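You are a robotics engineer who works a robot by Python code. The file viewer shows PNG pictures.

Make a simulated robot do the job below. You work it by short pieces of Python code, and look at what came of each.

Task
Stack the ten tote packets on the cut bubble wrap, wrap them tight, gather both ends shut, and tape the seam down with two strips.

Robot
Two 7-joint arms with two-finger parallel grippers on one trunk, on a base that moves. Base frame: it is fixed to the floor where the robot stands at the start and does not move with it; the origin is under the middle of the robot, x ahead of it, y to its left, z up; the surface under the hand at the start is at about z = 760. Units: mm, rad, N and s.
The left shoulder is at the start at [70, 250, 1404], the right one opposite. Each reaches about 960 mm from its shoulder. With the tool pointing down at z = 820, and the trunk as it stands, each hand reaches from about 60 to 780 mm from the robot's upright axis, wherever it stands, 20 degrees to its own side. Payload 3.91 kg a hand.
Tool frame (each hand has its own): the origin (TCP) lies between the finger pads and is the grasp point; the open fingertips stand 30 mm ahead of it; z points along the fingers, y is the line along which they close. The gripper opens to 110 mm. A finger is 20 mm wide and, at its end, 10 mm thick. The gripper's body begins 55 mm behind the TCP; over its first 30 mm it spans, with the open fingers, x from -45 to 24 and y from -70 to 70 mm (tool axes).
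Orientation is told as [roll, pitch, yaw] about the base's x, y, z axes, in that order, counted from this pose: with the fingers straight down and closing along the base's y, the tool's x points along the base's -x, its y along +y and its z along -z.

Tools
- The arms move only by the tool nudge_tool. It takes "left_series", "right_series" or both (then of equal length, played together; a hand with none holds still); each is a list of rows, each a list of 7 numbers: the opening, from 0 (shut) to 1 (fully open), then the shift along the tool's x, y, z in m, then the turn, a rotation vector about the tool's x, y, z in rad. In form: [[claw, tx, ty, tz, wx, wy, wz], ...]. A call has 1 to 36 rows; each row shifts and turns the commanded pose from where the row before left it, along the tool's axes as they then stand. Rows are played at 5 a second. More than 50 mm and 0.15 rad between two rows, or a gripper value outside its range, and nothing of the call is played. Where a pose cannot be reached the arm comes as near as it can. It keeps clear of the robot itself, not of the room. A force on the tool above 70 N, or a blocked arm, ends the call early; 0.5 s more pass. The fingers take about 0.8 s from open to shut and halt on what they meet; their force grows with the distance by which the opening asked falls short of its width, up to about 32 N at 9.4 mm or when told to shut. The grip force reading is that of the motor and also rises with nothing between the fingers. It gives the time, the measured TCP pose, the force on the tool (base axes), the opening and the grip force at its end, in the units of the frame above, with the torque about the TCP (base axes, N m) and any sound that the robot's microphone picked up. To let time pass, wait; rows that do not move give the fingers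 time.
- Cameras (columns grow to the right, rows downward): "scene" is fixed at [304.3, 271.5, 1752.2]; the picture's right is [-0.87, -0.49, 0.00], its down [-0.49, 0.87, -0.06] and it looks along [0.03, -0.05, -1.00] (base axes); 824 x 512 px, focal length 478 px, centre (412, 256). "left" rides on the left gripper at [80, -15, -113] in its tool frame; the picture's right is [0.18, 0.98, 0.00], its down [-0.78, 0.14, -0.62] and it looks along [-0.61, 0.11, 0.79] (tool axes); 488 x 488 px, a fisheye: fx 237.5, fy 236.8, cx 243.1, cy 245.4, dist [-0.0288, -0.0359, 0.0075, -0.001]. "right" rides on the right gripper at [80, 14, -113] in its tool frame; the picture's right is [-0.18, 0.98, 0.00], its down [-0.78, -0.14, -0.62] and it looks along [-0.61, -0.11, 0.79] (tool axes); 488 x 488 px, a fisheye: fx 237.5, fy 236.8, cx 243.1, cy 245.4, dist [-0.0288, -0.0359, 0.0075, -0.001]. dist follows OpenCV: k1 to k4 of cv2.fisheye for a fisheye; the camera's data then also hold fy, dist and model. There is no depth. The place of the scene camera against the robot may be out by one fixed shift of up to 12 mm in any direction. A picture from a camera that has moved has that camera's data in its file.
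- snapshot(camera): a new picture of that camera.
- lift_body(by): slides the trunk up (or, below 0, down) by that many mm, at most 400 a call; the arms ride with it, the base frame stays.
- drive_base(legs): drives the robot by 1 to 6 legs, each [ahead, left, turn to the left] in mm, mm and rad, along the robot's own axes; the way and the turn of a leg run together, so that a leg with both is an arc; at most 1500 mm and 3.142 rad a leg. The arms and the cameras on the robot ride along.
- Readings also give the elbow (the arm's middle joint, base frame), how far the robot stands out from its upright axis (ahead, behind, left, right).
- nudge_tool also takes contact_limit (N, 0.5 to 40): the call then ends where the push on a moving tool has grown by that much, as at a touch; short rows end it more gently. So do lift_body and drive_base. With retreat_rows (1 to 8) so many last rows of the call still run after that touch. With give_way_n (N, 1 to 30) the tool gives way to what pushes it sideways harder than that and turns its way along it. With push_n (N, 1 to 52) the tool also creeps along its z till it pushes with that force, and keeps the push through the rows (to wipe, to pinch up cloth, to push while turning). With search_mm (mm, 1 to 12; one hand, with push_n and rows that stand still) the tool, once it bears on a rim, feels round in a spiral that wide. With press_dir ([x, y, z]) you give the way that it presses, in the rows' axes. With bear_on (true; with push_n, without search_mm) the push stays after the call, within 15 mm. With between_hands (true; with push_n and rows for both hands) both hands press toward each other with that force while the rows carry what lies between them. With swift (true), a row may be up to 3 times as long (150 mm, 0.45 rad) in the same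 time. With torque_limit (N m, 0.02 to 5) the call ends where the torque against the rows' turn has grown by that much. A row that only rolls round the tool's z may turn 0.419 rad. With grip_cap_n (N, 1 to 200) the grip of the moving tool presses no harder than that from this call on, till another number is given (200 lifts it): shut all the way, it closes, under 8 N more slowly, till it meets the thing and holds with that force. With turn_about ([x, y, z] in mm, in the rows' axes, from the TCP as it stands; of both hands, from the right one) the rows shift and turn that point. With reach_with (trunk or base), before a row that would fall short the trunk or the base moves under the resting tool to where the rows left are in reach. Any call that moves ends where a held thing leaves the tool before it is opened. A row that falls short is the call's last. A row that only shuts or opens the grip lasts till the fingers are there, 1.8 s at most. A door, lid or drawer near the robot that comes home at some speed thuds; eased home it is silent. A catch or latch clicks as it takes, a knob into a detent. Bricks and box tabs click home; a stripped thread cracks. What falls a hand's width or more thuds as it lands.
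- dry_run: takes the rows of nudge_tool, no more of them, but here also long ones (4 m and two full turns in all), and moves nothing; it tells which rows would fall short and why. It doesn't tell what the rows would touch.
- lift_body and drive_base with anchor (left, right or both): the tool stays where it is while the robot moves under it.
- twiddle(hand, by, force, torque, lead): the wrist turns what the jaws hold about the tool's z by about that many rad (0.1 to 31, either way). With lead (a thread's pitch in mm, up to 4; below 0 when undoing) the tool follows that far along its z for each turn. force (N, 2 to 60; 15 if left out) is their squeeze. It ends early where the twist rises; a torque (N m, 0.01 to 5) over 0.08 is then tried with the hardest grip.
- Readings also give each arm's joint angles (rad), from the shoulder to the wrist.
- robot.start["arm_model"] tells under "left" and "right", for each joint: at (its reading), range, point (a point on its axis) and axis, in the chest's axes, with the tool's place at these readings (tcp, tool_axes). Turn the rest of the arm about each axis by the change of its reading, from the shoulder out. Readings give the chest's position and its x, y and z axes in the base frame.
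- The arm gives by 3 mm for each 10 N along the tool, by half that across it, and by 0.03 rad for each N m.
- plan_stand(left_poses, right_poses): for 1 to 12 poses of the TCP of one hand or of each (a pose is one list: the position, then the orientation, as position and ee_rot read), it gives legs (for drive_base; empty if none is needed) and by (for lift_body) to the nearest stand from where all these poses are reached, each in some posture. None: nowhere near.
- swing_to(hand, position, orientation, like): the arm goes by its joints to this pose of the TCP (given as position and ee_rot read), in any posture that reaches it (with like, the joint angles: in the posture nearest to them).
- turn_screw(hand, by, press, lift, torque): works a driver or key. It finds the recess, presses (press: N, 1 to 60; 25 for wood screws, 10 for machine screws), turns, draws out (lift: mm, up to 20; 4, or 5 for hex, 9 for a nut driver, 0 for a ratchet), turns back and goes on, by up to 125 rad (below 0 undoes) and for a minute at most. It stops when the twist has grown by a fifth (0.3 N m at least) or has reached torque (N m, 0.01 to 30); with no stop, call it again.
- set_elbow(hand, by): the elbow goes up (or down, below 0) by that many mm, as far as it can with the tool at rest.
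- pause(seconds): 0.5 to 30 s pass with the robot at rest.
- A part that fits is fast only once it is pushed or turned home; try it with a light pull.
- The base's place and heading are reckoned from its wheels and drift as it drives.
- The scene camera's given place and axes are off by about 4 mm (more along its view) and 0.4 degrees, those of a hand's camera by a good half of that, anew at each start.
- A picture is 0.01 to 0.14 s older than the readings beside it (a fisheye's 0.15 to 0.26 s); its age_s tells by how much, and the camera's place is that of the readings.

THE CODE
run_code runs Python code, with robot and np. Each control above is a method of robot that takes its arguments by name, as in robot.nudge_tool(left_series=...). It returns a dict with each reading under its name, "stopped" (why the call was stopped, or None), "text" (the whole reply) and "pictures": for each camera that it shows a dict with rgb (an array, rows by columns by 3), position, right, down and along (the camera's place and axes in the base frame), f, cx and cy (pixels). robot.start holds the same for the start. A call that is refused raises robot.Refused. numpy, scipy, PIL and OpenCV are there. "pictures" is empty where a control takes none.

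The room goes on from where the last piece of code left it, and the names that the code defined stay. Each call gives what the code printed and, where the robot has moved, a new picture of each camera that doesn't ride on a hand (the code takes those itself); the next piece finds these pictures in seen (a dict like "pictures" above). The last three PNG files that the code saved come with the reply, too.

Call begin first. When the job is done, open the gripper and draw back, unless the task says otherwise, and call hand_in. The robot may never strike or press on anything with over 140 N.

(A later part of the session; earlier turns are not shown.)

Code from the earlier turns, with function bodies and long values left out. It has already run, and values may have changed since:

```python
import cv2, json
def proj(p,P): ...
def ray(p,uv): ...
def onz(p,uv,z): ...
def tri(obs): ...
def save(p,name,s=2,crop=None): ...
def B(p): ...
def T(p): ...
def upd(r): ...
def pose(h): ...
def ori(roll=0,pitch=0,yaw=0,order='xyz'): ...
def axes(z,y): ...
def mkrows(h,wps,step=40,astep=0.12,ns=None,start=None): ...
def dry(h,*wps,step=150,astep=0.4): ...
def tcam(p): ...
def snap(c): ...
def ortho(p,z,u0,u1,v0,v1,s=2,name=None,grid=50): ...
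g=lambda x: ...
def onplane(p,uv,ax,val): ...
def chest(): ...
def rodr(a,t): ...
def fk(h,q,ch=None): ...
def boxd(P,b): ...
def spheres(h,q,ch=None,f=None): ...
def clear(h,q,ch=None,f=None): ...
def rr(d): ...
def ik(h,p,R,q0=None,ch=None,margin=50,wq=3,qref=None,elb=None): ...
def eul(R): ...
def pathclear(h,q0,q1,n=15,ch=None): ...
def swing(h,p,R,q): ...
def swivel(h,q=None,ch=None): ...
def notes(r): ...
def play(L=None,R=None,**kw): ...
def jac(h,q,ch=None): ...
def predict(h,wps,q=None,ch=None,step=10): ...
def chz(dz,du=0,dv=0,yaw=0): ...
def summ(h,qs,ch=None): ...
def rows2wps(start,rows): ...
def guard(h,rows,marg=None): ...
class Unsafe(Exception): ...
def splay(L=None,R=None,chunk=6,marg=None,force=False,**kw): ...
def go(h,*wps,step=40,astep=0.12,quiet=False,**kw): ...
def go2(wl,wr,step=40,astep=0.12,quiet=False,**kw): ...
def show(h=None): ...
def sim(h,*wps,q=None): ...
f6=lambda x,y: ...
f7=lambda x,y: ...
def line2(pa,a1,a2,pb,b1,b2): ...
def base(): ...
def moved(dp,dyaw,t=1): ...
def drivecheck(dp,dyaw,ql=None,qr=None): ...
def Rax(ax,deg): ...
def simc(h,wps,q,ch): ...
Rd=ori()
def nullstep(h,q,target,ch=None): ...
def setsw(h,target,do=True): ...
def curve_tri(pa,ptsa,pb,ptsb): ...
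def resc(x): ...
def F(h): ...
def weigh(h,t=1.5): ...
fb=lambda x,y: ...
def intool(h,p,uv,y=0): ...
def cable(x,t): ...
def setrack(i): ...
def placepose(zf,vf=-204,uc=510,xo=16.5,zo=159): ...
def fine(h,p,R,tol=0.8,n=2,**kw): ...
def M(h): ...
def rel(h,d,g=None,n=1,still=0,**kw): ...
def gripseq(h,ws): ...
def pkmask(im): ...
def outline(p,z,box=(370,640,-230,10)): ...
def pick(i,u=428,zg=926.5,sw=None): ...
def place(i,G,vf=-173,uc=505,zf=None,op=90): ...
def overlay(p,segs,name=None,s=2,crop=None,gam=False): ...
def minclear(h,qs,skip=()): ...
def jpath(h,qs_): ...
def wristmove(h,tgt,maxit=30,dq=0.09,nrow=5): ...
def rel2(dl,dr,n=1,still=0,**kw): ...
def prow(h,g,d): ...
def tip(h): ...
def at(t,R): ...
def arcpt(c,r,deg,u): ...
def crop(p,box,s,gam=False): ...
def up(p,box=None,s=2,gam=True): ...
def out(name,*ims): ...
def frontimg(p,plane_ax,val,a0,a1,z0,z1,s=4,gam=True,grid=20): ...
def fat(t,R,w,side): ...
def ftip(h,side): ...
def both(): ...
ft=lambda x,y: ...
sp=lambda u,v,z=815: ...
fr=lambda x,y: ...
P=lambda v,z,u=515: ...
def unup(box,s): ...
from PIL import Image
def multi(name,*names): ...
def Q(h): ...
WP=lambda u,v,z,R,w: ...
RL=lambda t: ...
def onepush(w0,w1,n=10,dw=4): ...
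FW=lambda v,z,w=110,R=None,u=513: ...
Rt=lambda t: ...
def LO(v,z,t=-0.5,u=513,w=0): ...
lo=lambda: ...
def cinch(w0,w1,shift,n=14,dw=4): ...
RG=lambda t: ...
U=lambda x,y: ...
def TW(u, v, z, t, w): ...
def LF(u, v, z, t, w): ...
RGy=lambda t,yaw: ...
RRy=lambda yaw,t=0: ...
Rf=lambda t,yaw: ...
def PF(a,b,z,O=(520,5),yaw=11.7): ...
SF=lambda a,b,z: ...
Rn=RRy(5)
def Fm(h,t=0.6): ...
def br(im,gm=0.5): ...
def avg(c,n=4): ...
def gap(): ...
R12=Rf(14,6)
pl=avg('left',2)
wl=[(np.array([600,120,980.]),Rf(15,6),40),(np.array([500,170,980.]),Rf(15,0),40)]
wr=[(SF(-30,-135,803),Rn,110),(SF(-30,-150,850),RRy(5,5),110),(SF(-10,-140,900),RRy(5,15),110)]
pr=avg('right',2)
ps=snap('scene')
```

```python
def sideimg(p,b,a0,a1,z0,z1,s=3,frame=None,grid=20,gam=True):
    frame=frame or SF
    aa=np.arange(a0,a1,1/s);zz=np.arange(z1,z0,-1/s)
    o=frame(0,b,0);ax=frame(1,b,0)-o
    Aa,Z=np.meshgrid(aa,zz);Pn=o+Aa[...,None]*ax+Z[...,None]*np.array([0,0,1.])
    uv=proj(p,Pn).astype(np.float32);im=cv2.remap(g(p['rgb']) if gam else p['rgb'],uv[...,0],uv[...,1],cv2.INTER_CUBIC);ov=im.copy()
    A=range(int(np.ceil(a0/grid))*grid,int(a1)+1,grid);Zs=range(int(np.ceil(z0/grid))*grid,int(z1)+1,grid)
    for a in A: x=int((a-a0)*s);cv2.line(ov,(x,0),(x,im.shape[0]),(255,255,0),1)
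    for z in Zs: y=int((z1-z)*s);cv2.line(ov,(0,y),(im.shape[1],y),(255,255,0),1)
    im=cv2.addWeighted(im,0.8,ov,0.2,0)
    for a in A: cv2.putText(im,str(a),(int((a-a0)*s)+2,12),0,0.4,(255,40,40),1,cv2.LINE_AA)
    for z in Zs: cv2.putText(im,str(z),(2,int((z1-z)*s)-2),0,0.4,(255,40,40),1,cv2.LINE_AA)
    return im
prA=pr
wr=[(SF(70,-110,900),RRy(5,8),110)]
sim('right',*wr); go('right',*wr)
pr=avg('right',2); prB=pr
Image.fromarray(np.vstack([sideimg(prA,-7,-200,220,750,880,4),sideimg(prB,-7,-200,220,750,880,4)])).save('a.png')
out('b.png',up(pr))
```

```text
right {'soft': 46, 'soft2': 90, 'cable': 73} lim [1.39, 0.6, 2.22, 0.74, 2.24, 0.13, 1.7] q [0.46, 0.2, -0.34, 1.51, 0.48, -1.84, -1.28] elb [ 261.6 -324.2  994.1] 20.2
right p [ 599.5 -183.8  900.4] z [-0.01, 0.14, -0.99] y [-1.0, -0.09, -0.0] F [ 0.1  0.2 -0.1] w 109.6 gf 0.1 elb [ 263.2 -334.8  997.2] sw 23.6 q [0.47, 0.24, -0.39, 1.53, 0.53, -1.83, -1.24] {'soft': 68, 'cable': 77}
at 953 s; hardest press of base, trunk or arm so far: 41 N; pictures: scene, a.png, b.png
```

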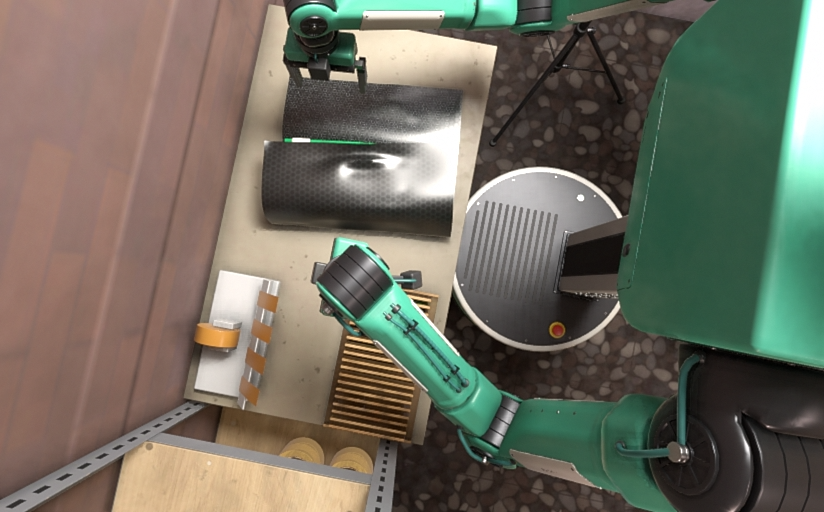

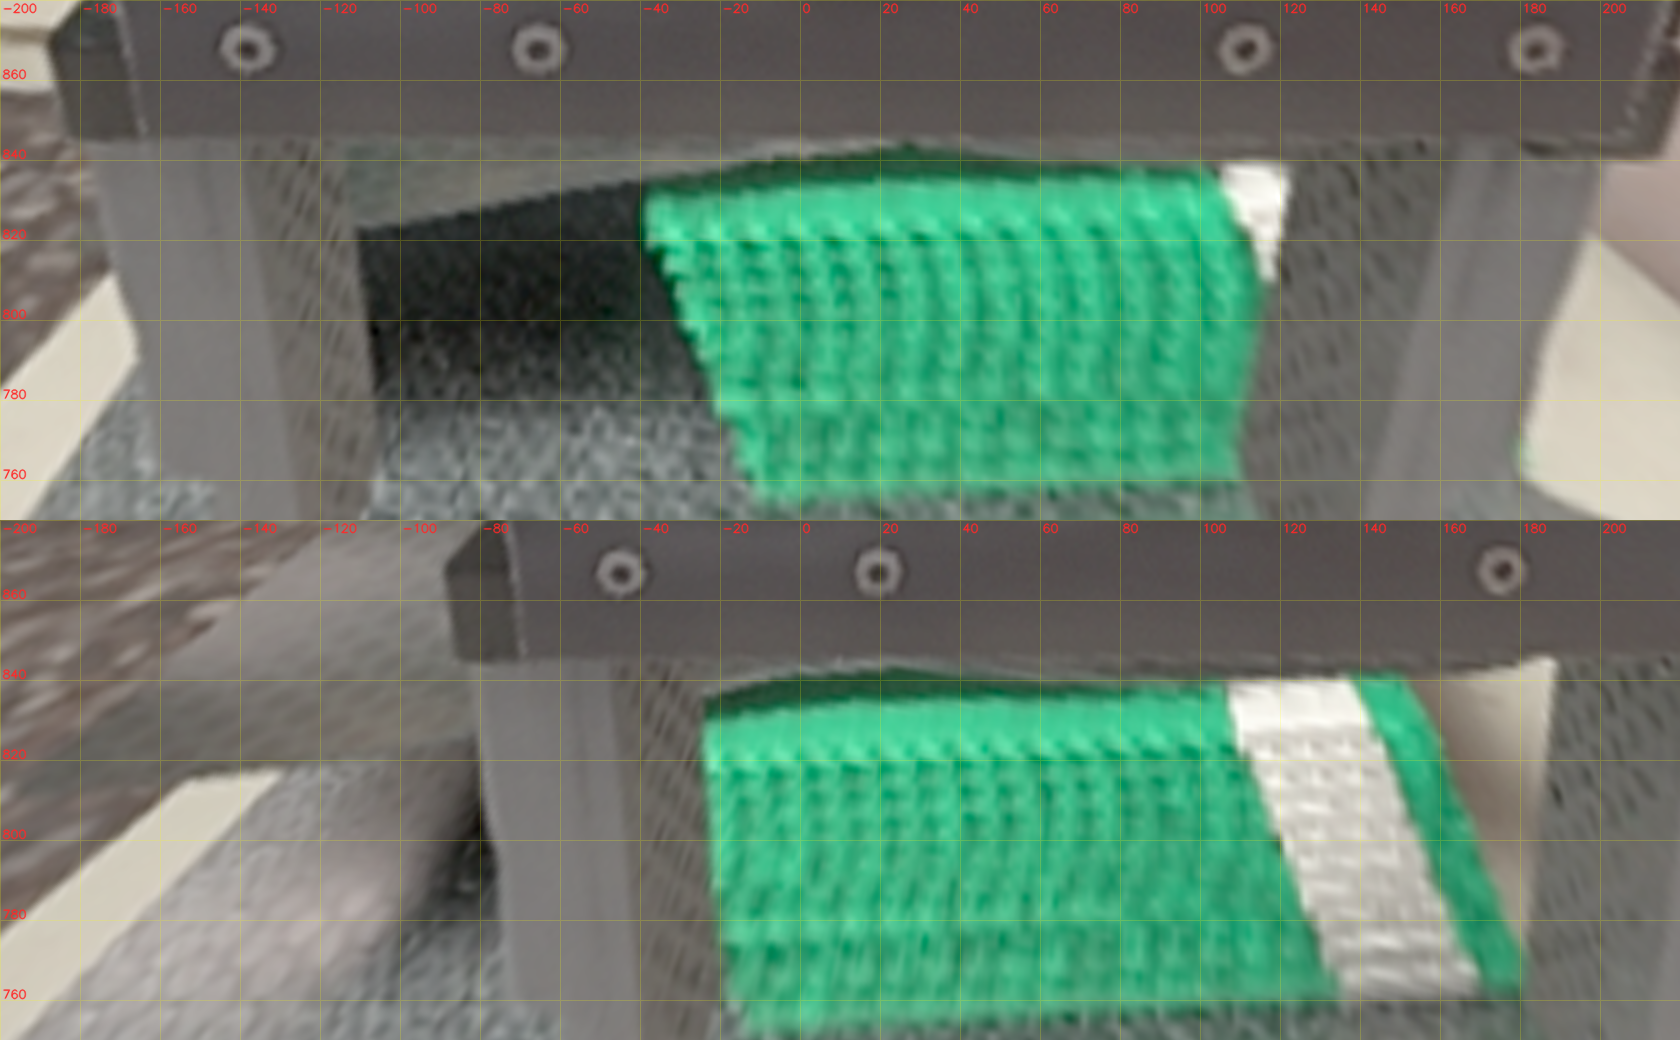

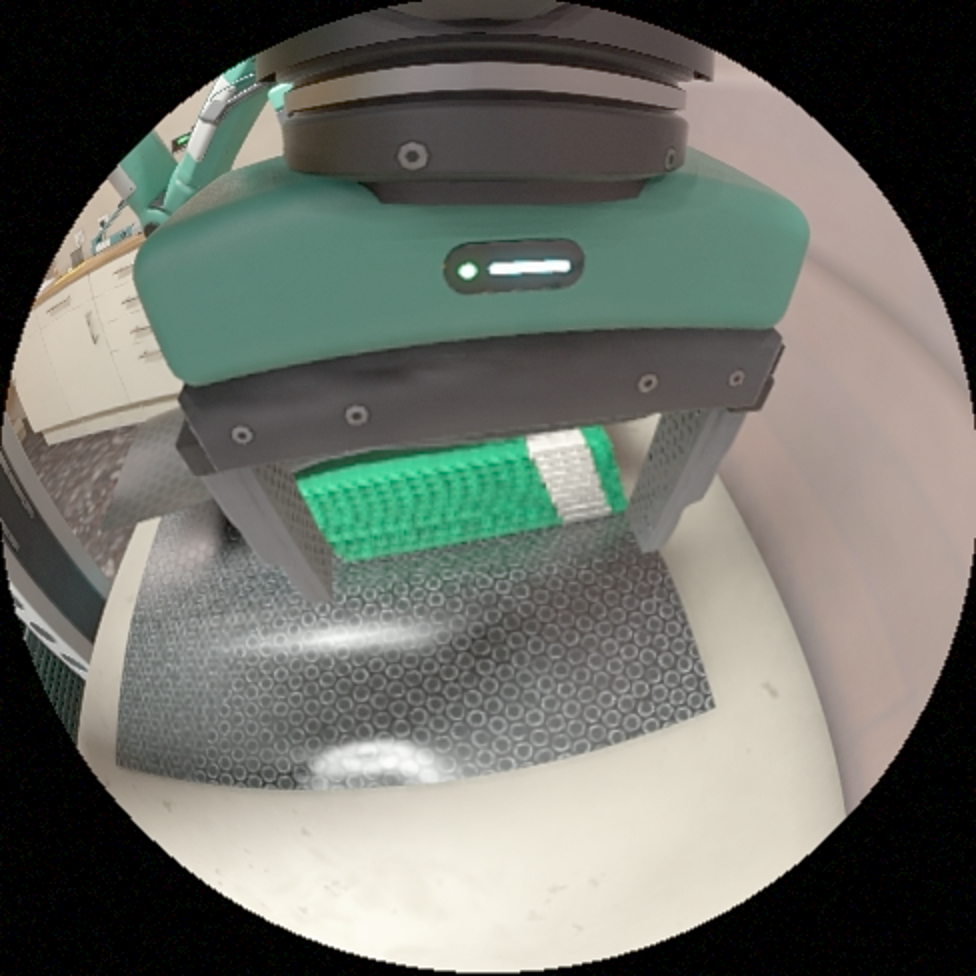

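```python
LP=lambda t,fw=0: Rax('z',5)@Rax('y',-fw)@Rax('x',t)@Rax('z',-90)@Rd
LW=lambda a,b,z,t,w,fw=0: (at(SF(a,b,z),LP(t,fw)),LP(t,fw),w)
print(np.round(LP(45),2))
seq=[LW(-75,40,920,10,0),LW(-75,-35,870,40,0),LW(-75,-35,795,45,0),LW(-75,8,795,45,0),LW(-75,25,860,45,0),LW(20,35,875,40,110),LW(30,90,915,15,110),LW(30,150,925,-25,110)]
q=None
for i in range(1,len(seq)+1):
    sim('left',*seq[:i])
```

```text
[[-0.1  1.  -0.1]
 [ 0.7  0.1  0.7]
 [ 0.7  0.  -0.7]]
left {'post1': 116, 'board': 118, 'rack': 109, 'divid': 109} lim [1.42, 0.43, 1.47, 0.41, 2.29, -0.09, 2.41] q [0.64, 0.03, -1.09, 1.69, 0.57, -2.09, -0.27] elb [ 317.5  243.2 1024.2] 35.9
left {'post1': 116, 'board': 118, 'rack': 109, 'divid': 109} lim [1.42, 0.01, 1.23, 0.41, 2.29, -0.17, 2.41] q [0.78, -0.39, -1.33, 0.9, 0.47, -2.17, -0.31] elb [ 326.4   79.  1083. ] 42.8
left {'post1': 116, 'board': 118, 'table': 104, 'rack': 109, 'divid': 109, 'cable': 78} lim [1.42, -0.17, 1.15, 0.36, 2.29, -0.17, 2.41] q [0.75, -0.58, -1.41, 0.4, 0.43, -1.92, -0.39] elb [ 293.5   15.4 1103.2] 45.3
left {'post1': 116, 'board': 118, 'table': 104, 'rack': 109, 'divid': 109, 'cable': 78} lim [1.42, -0.17, 1.15, 0.36, 2.29, -0.17, 2.41] q [0.71, -0.37, -1.41, 0.74, 0.43, -2.05, -0.34] elb [ 311.    85.8 1064.3] 45.3
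left {'post1': 116, 'board': 118, 'table': 104, 'rack': 109, 'divid': 109, 'cable': 78} lim [1.42, -0.17, 1.15, 0.36, 2.29, -0.25, 2.41] q [0.74, -0.26, -1.36, 1.04, 0.46, -2.25, -0.3] elb [ 330.2  127.6 1060.1] 44.8
left {'post1': 116, 'board': 118, 'table': 104, 'rack': 109, 'divid': 109, 'cable': 78} lim [1.42, -0.17, 1.15, 0.36, 2.29, -0.25, 2.41] q [0.88, -0.25, -1.3, 0.9, 0.49, -2.1, -0.46] elb [ 368.1  133.1 1098.4] 50.4
left {'post1': 116, 'board': 118, 'table': 104, 'rack': 109, 'divid': 109, 'cable': 78} lim [1.42, -0.17, 1.15, 0.36, 2.24, -0.25, 2.41] q [0.79, 0.09, -1.07, 1.46, 0.62, -2.02, -0.45] elb [ 361.1  268.7 1064.7] 44.5
left {'post1': 50, 'board': 66, 'table': 104, 'rack': 109, 'divid': 109, 'cable': 78} lim [1.42, -0.17, 1.15, 0.36, 1.92, -0.25, 2.32] q [0.5, 0.41, -0.68, 1.79, 0.94, -1.56, -0.68] elb [ 262.3  399.3 1021.2] 39.6
at 953 s; hardest press of base, trunk or arm so far: 41 N; pictures: none, as the robot has not moved
```

```python
RP=lambda t,fw=0: Rax('z',5)@Rax('y',-fw)@Rax('x',t)@ori(0,0,90)
RW=lambda a,b,z,t,w,fw=0: (at(SF(a,b,z),RP(t,fw)),RP(t,fw),w)
seq=[RW(-30,-70,850,20,30),RW(-72,-45,797,33,30),RW(-72,6,797,33,30),RW(-72,25,850,30,30,5),RW(-72,70,890,20,30,12),RW(-72,115,905,10,30,15)]
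for i in range(1,len(seq)+1):
    sim('right',*seq[:i])
```

```text
right {'soft': 48, 'soft2': 92, 'cable': 77} lim [1.35, 0.64, 2.18, 0.74, 2.21, 0.18, 1.76] q [0.2, 0.25, -0.29, 1.78, 0.65, -1.78, -1.22] elb [ 164.1 -343.6  960.3] 20.0
right {'soft': 14, 'soft2': 92, 'cable': 77} lim [1.19, 0.63, 2.18, 0.74, 2.06, 0.18, 1.64] q [0.04, 0.23, -0.21, 1.73, 0.8, -1.61, -1.36] elb [ 103.3 -335.6  948.3] 17.7
right {'soft': 14, 'soft2': 92, 'cable': 77} lim [1.19, 0.56, 2.18, 0.74, 2.06, 0.18, 1.64] q [0.04, 0.16, -0.28, 1.73, 0.73, -1.59, -1.31] elb [ 105.5 -307.7  943.4] 12.7
right {'soft': 14, 'soft2': 92, 'cable': 77} lim [1.19, 0.55, 2.18, 0.61, 2.06, 0.18, 1.64] q [0.04, 0.15, -0.33, 1.9, 0.64, -1.64, -1.21] elb [ 105.4 -301.8  942.6] 11.0
right {'soft': 14, 'soft2': 92, 'cable': 77} lim [1.19, 0.49, 2.06, 0.49, 2.06, 0.18, 1.64] q [0.08, 0.09, -0.51, 2.02, 0.34, -1.7, -1.07] elb [ 118.3 -274.8  941.4] 7.7
right {'soft': 14, 'soft2': 92, 'cable': 77} lim [1.19, 0.4, 1.87, 0.49, 2.06, 0.18, 1.64] q [0.14, -0.0, -0.69, 1.99, 0.08, -1.79, -0.95] elb [ 141.1 -236.2  944.3] 5.7
at 953 s; hardest press of base, trunk or arm so far: 41 N; pictures: none, as the robot has not moved
```

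```python
setsw('right',8)
show('right')
for i in (2,6):
    sim('right',*seq[:i])
```

```text
right swivel 14.0 dz -16.8
right p [ 599.6 -183.7  900.8] z [-0.01, 0.14, -0.99] y [-1.0, -0.09, -0.0] F [0.3 0.6 0. ] w 109.6 gf 0.2 elb [ 251.8 -296.9  988. ] sw 14.0 q [0.43, 0.13, -0.25, 1.52, 0.38, -1.87, -1.36] {'soft': 71, 'cable': 75}
right {'soft': 56, 'soft2': 91, 'cable': 75} lim [1.17, 0.48, 2.31, 0.74, 2.2, 0.13, 1.52] q [0.02, 0.08, -0.07, 1.73, 0.66, -1.71, -1.48] elb [  95.8 -282.4  939.8] 6.3
right {'soft': 56, 'soft2': 91, 'cable': 75} lim [1.15, 0.28, 1.97, 0.5, 2.2, 0.13, 1.52] q [0.06, -0.12, -0.6, 1.99, -0.04, -1.79, -1.1] elb [ 108.3 -192.9  944. ] -4.5
at 954 s; hardest press of base, trunk or arm so far: 41 N; pictures: scene
```

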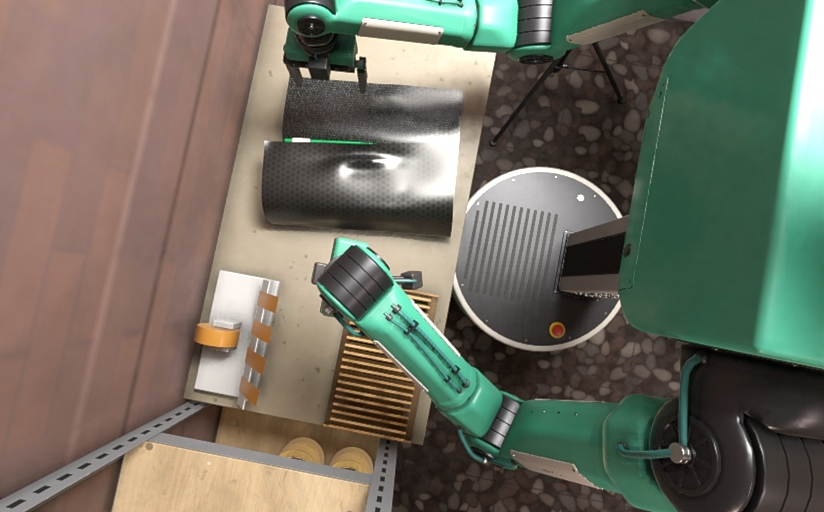

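```python
seq=[RW(-30,-75,860,20,30),RW(-82,-50,830,33,30),RW(-82,-45,795,33,30),RW(-82,4,795,33,30),RW(-82,22,845,30,30,5)]
go('right',*seq[:3]); p0=snap('right')
go('right',*seq[3:],step=12)
pr=snap('right'); ps=snap('scene')
out('a.png',up(p0),up(pr))
```

```text
right p [ 441.8 -148.5  817.1] z [-0.04, 0.54, -0.84] y [-1.0, -0.08, -0.0] F [-0.2  0.8  0.1] w 30.3 gf 0.1 elb [  81.4 -299.7  940.9] sw 10.6 q [-0.02, 0.14, -0.12, 1.76, 0.71, -1.66, -1.43] {'soft': 31}
right p [436.3 -81.9 871.9] z [0.03, 0.5, -0.86] y [-0.99, -0.09, -0.09] F [ 0.3  0.8 -0.4] w 30.3 gf 0.0 elb [  83.9 -268.9  938.6] sw 4.0 q [-0.02, 0.06, -0.24, 1.92, 0.56, -1.7, -1.31] {'soft': 64}
at 958 s; hardest press of base, trunk or arm so far: 41 N; pictures: scene, a.png
```

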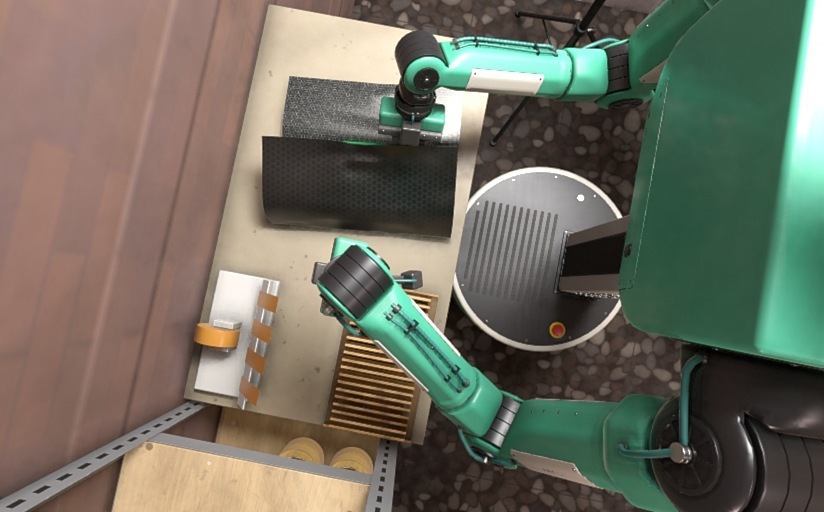

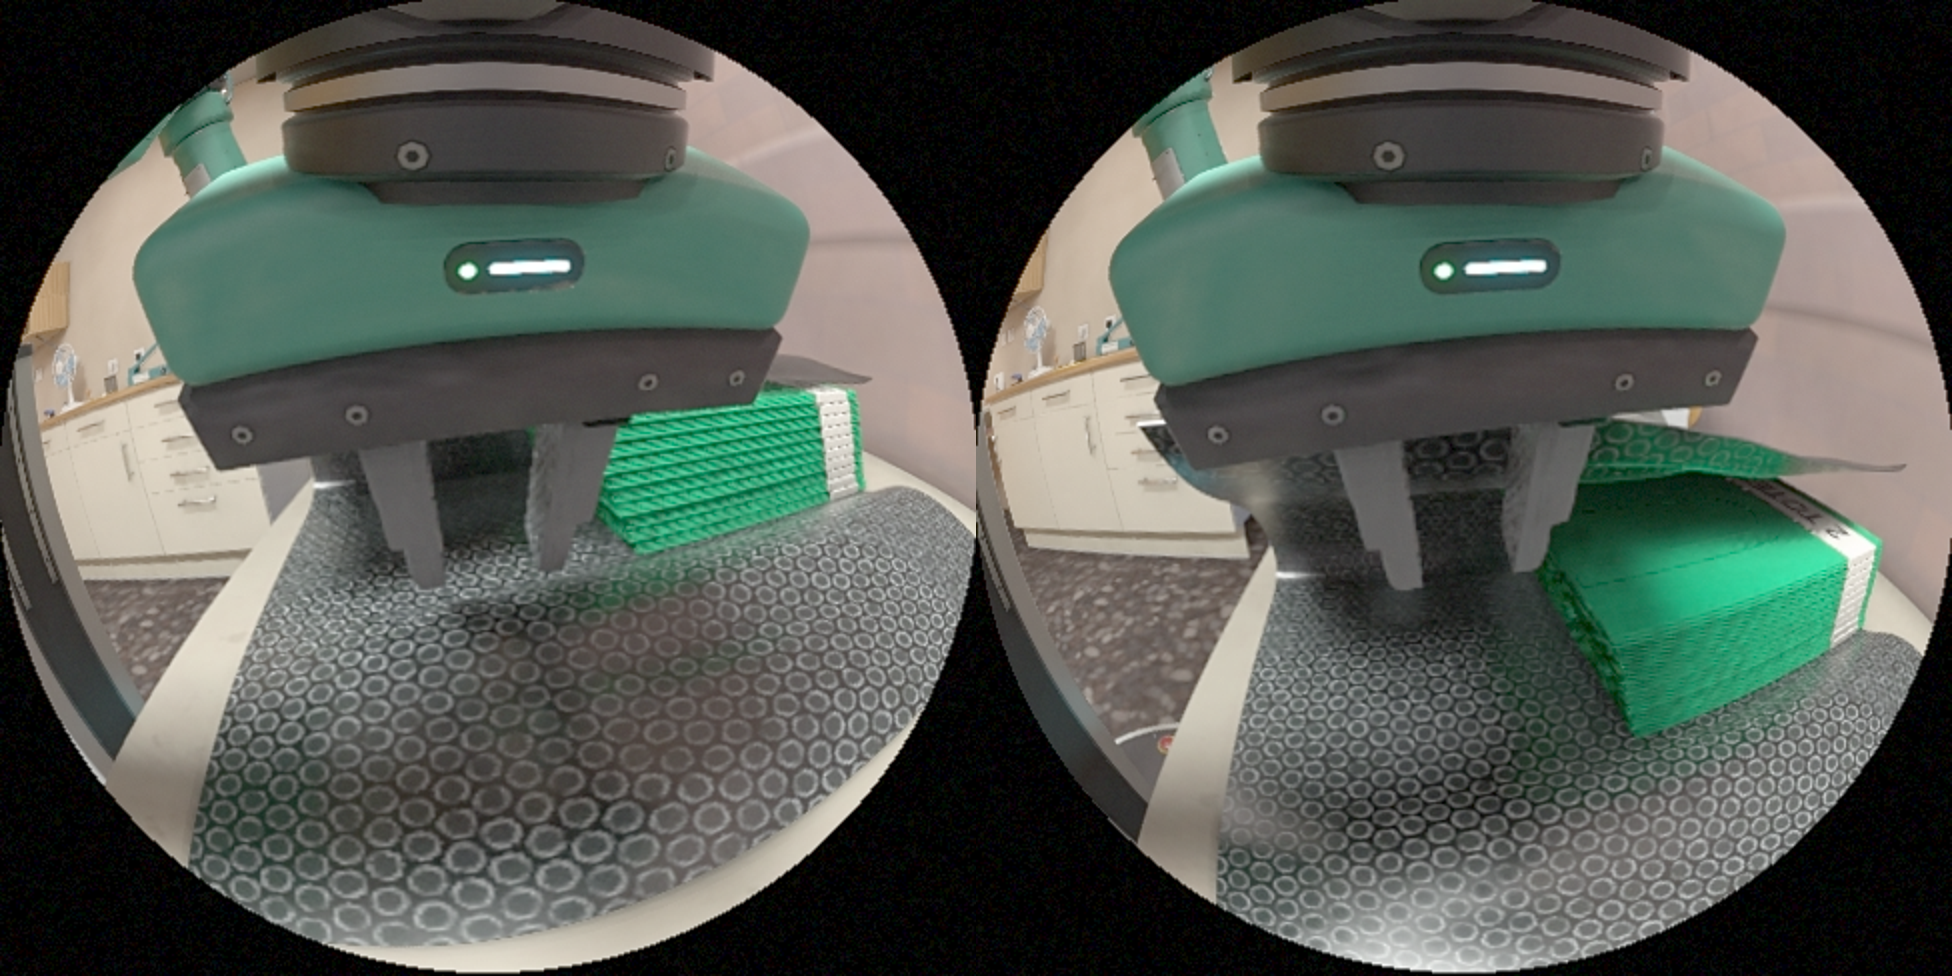

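```python
seq=[RW(-60,32,868,28,90,8),RW(-50,62,893,22,100,12),RW(-50,100,912,14,100,15)]
sim('right',*seq)
go('right',*seq,step=12)
pr=snap('right'); ps=snap('scene'); pl=snap('left')
out('a.png',up(pr),up(pl))
```

```text
right {'soft': 64, 'soft2': 90} lim [1.14, 0.34, 2.02, 0.53, 2.3, 0.24, 1.7] q [0.12, -0.06, -0.55, 1.98, 0.12, -1.77, -1.09] elb [ 133.5 -216.7  943.9] 0.8
right p [455.5   5.9 939.9] z [0.23, 0.26, -0.94] y [-0.96, -0.09, -0.26] F [0.5 0.3 1. ] w 100.4 gf 0.1 elb [ 134.6 -217.   945.9] sw 0.4 q [0.11, -0.06, -0.55, 1.99, 0.11, -1.78, -1.1] {'soft': 73}
at 962 s; hardest press of base, trunk or arm so far: 41 N; pictures: scene, a.png
```

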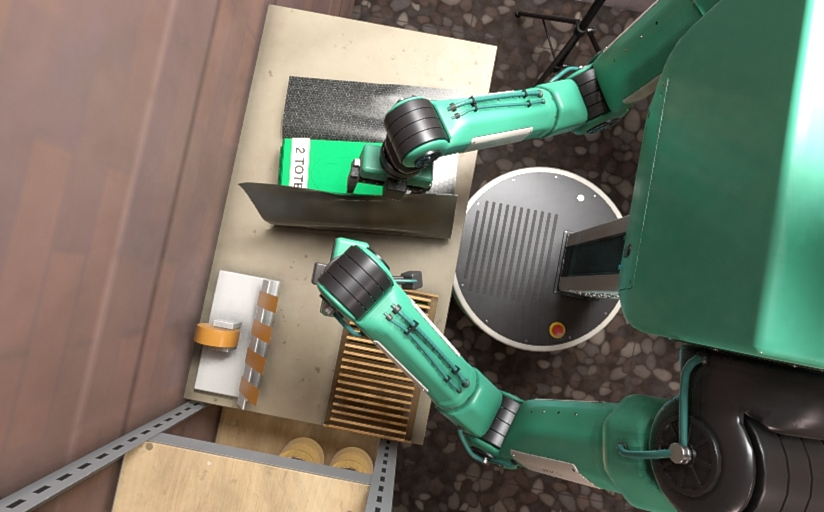

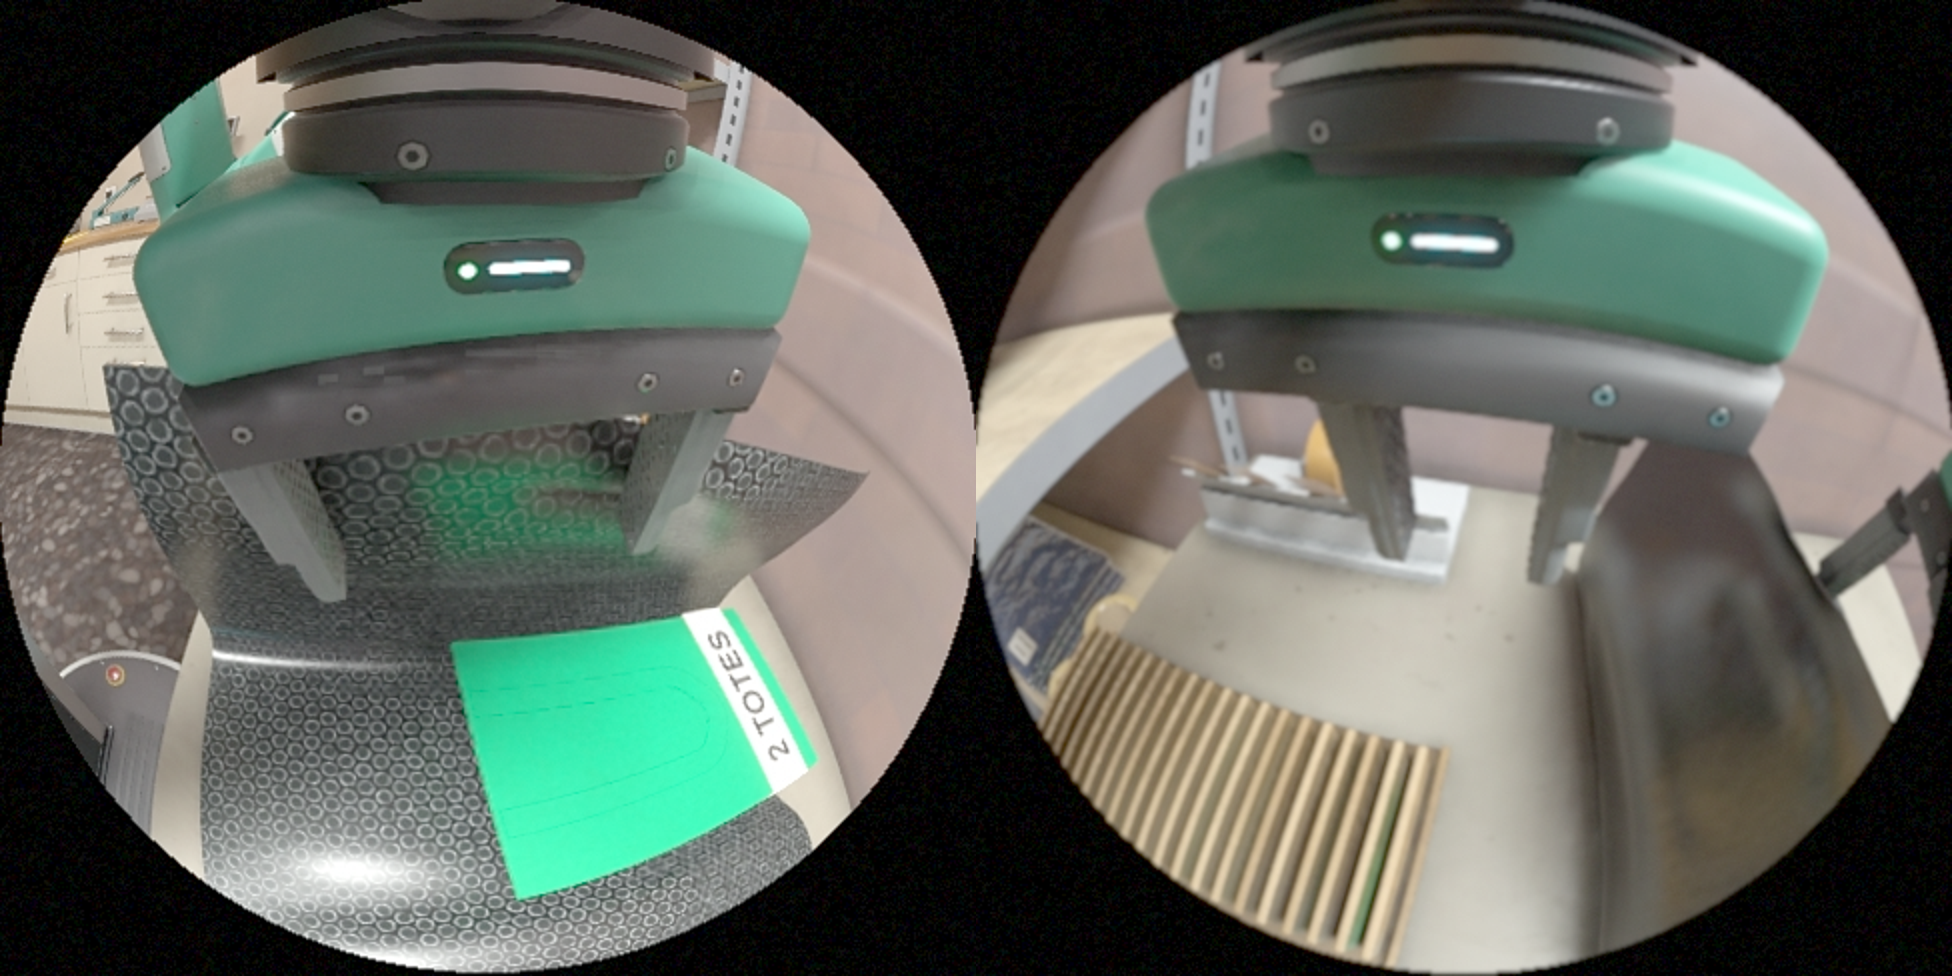

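```python
cf=tri([(pr,U(868,473)),(ps,(240,183))]); cn=tri([(pr,U(105,367)),(ps,(457,196))]); print(cf,cn)
def toSF(p): 
    d=np.array(p,float)-SF(0,0,0); c,s=np.cos(np.radians(5)),np.sin(np.radians(5)); return np.round([d[0]*c+d[1]*s,-d[0]*s+d[1]*c,d[2]],1)
print(toSF(cf[0]),toSF(cn[0]),toSF(ftip('right',1)),toSF(ftip('right',-1)))
print(toSF(tri([(pr,U(640,420)),(ps,(345,191))])[0]))
out('a.png',ortho(ps,950,250,800,-150,250,1.7),br(ortho(pr,831,400,740,-150,120,2.7),0.8))
out('b.png',br(up(p0,(40,190,200,330),6),0.9))
```

```text
(array([687.4,  48.1, 961.3]), array([3.3, 3.3])) (array([331.8,   3.8, 973.7]), array([2.8, 2.8]))
[178.  114.3 961.3] [-180.1  101.2  973.7] [-97.6  99.4 898.7] [ -0.7 100.  924.8]
[ -1.5 110.9 966.5]
at 962 s; hardest press of base, trunk or arm so far: 41 N; pictures: a.png, b.png
```

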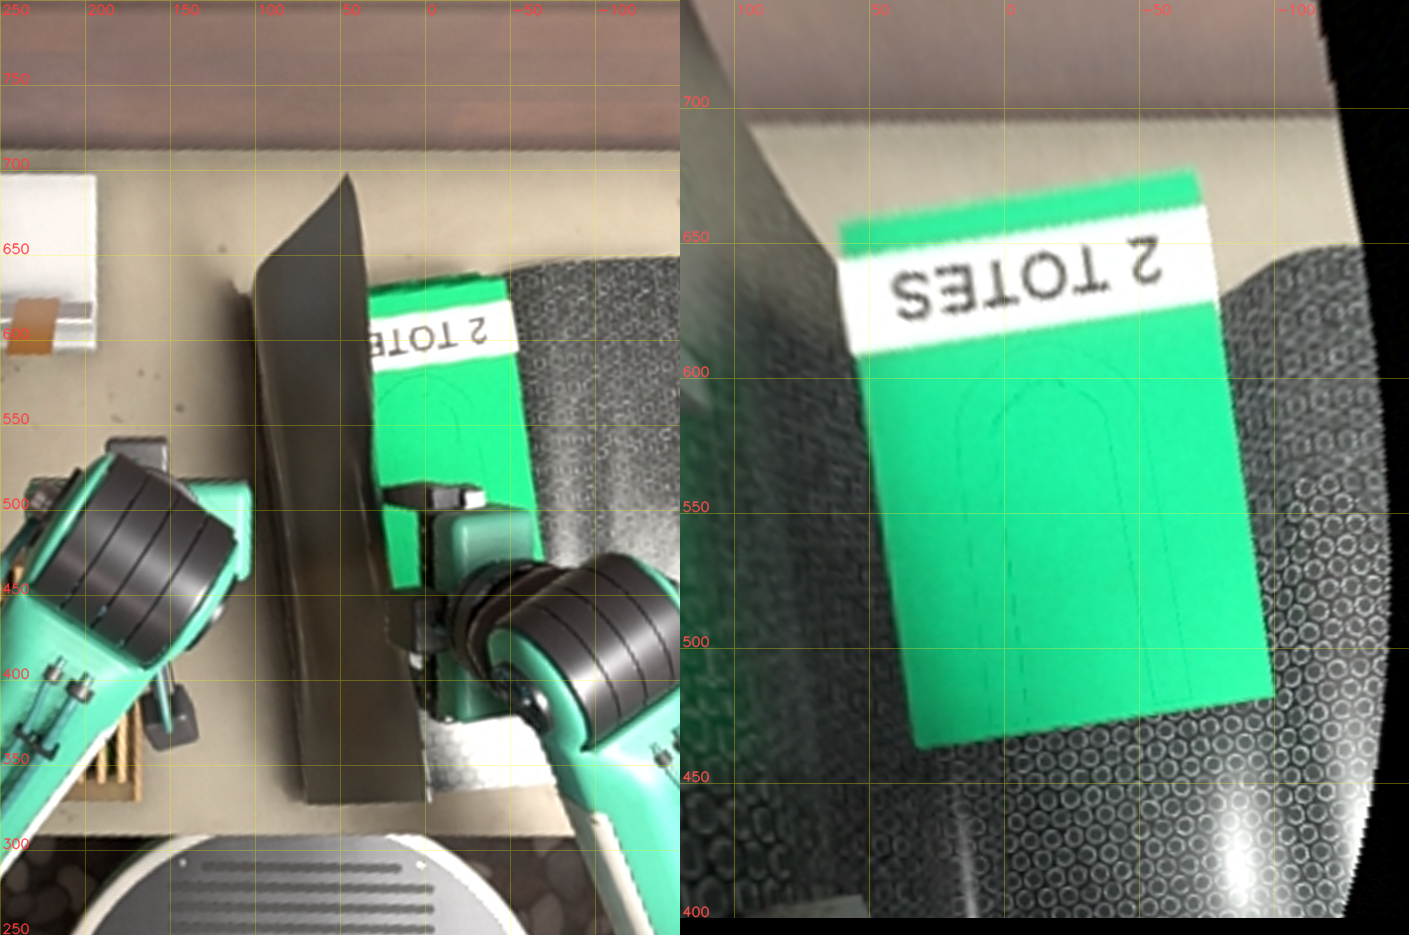

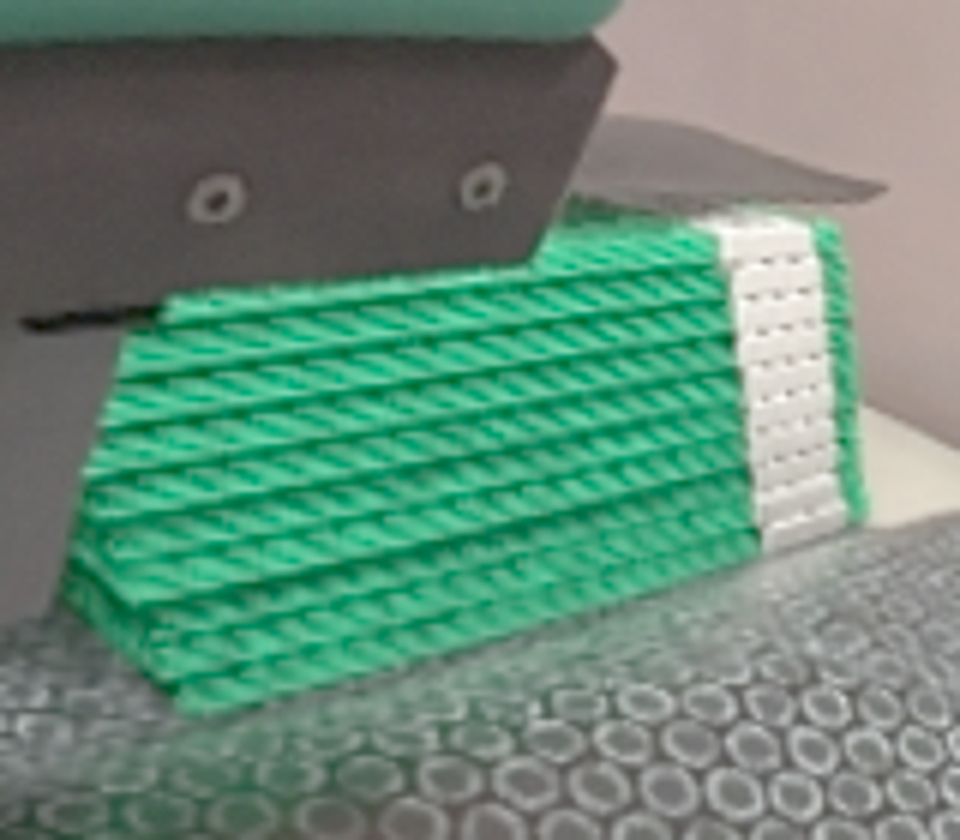

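```python
LG=lambda a,b,z,t,w,fw=0: (at(SF(a,b,z),Rax('z',5)@Rax('y',-fw)@Rax('x',-t)@Rd),Rax('z',5)@Rax('y',-fw)@Rax('x',-t)@Rd,w)
seq=[LG(70,190,990,22,70,12),LG(70,122,990,22,70,12),LG(70,122,926,22,70,12),LG(65,150,922,25,50,10)]
for i in (1,2,4): sim('left',*seq[:i])
go('left',*seq[:2]); p0=snap('left')
go('left',seq[2],step=15)
pl=snap('left')
out('a.png',up(p0),up(pl))
```

```text
left {'rack': 105, 'divid': 105} lim [1.42, 0.54, 2.11, 0.41, 2.31, 0.05, 2.41] q [0.39, 0.14, -0.27, 1.9, 0.55, -1.86, 0.55] elb [238.4 300.  978.8] 13.6
left {'rack': 102, 'divid': 102} lim [1.42, 0.44, 2.11, 0.41, 2.31, 0.05, 2.39] q [0.43, 0.04, -0.37, 1.84, 0.46, -1.83, 0.61] elb [253.  259.1 982.6] 11.2
left {'rack': 102, 'divid': 102, 'tape': 101} lim [1.42, 0.44, 2.11, 0.41, 2.31, 0.05, 2.39] q [0.32, 0.1, -0.32, 1.78, 0.53, -1.69, 0.52] elb [213.2 283.6 966.2] 12.1
left p [ 573.2   54.5 1014.8] z [0.23, -0.35, -0.91] y [-0.0, 0.93, -0.36] F [ 0.4 -0.   0.9] w 70.3 gf 0.1 elb [253.6 259.8 985.7] sw 12.1 q [0.43, 0.05, -0.39, 1.84, 0.46, -1.82, 0.63] {}
left p [573.8  59.6 954.8] z [0.23, -0.36, -0.9] y [-0.0, 0.93, -0.37] F [-0.8 -0.2  0.5] w 70.3 gf 0.1 elb [224.9 272.3 969.8] sw 12.4 q [0.35, 0.07, -0.4, 1.77, 0.45, -1.68, 0.57] {}
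at 966 s; hardest press of base, trunk or arm so far: 41 N; pictures: scene, a.png
```

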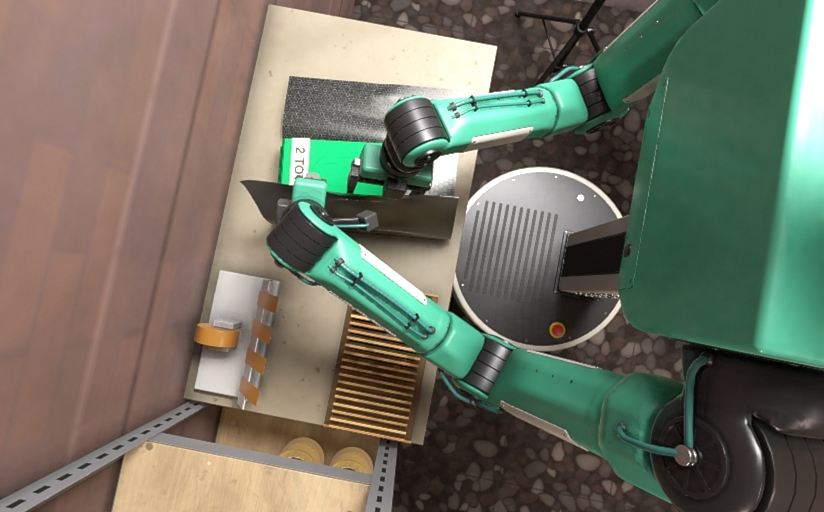

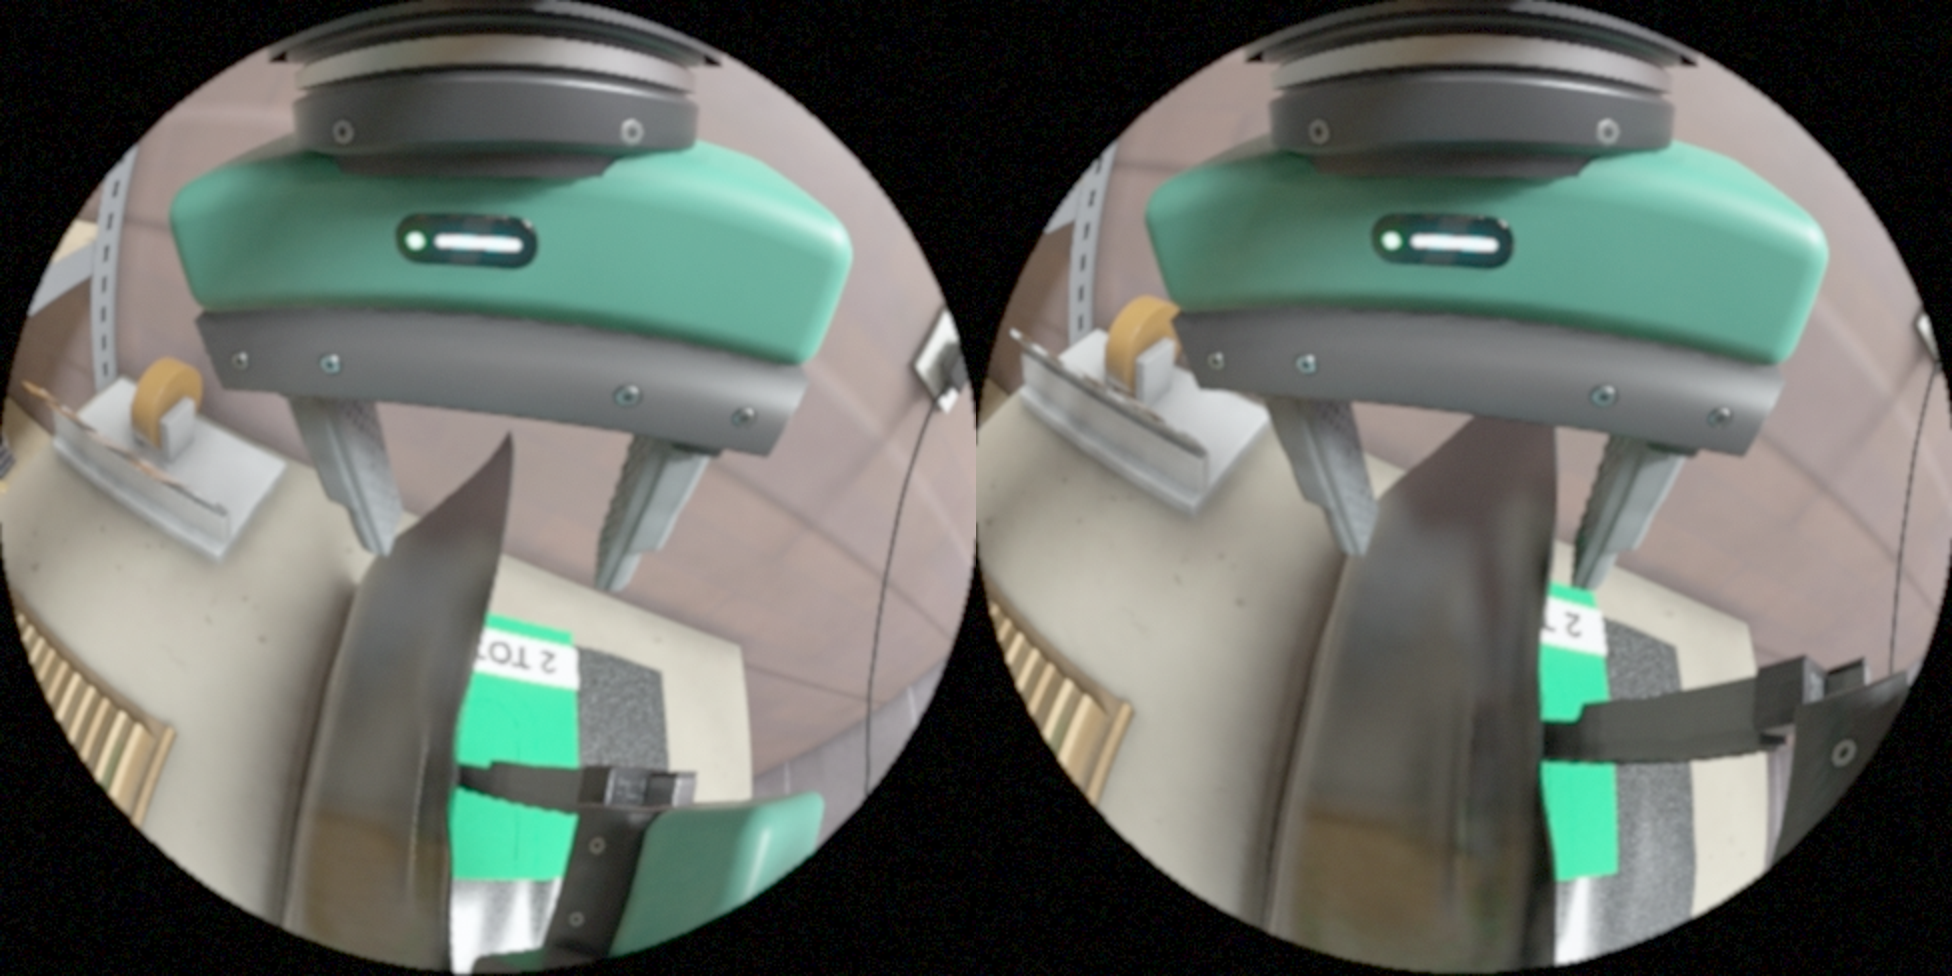

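```python
go('left',LG(65,163,920,25,56,10),step=12)
RD=lambda t,fw=0,yaw=6: Rax('z',yaw)@Rax('y',-fw)@Rax('x',t)@Rd
RDW=lambda a,b,z,t,w,fw=0,yaw=6: (at(SF(a,b,z),RD(t,fw,yaw)),RD(t,fw,yaw),w)
seq=[RW(-40,30,900,14,60,15),RDW(60,0,890,12,50,10,50),RDW(205,55,870,12,50,8),RDW(200,72,776,12,50,0),RDW(104,72,776,12,50,0)]
for i in (1,2,3,4,5): sim('right',*seq[:i])
go('right',seq[0])
pl=snap('left'); ps=snap('scene')
out('a.png',up(pl),ortho(ps,950,250,800,-250,250,1.7))
```

```text
left p [565.1  97.7 944.7] z [0.19, -0.41, -0.89] y [-0.01, 0.91, -0.42] F [-0.4 -0.5  0.5] w 56.0 gf 0.1 elb [210.2 294.5 964.3] sw 13.6 q [0.31, 0.13, -0.32, 1.8, 0.55, -1.68, 0.52] {}
right {'soft': 72, 'soft2': 91} lim [1.25, 0.34, 2.02, 0.51, 2.64, 0.23, 1.82] q [0.1, 0.04, -0.42, 2.0, 0.22, -1.75, -1.19] elb [ 127.9 -258.4  943.4] 5.1
right {'soft': 72, 'soft2': 91} lim [1.25, 0.21, 2.02, 0.51, 2.64, 0.06, 1.82] q [0.4, -0.19, -0.09, 1.52, 0.14, -1.95, -0.68] elb [ 241.2 -174.1  986.1] -8.6
right {'wall': 54, 'soft': 72, 'soft2': 91} lim [1.25, 0.06, 2.02, 0.51, 2.64, 0.06, 1.82] q [0.71, -0.35, 0.07, 0.95, -0.11, -1.52, 0.03] elb [ 329.2 -116.8 1066. ] -19.0
right {'wall': 40, 'soft': 72, 'soft2': 91} lim [1.25, 0.06, 2.02, 0.29, 2.64, 0.06, 1.82] q [0.91, -0.3, 0.12, 0.33, -0.07, -1.24, 0.09] elb [ 384.1 -133.4 1121.8] -18.1
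right {'wall': 40, 'soft': 72, 'soft2': 91} lim [1.25, 0.03, 2.02, 0.29, 2.64, 0.06, 1.82] q [0.47, -0.37, 0.04, 1.06, -0.14, -1.54, 0.04] elb [ 257.5 -106.4 1017. ] -23.4
right p [468.8 -64.4 927.3] z [0.23, 0.26, -0.94] y [-0.96, -0.08, -0.26] F [ 0.2 -0.4 -1.1] w 60.3 gf 0.0 elb [ 123.5 -256.8  940.5] sw 4.9 q [0.09, 0.04, -0.42, 2.02, 0.22, -1.75, -1.18] {'soft': 73}
at 968 s; hardest press of base, trunk or arm so far: 41 N; pictures: scene, a.png
```

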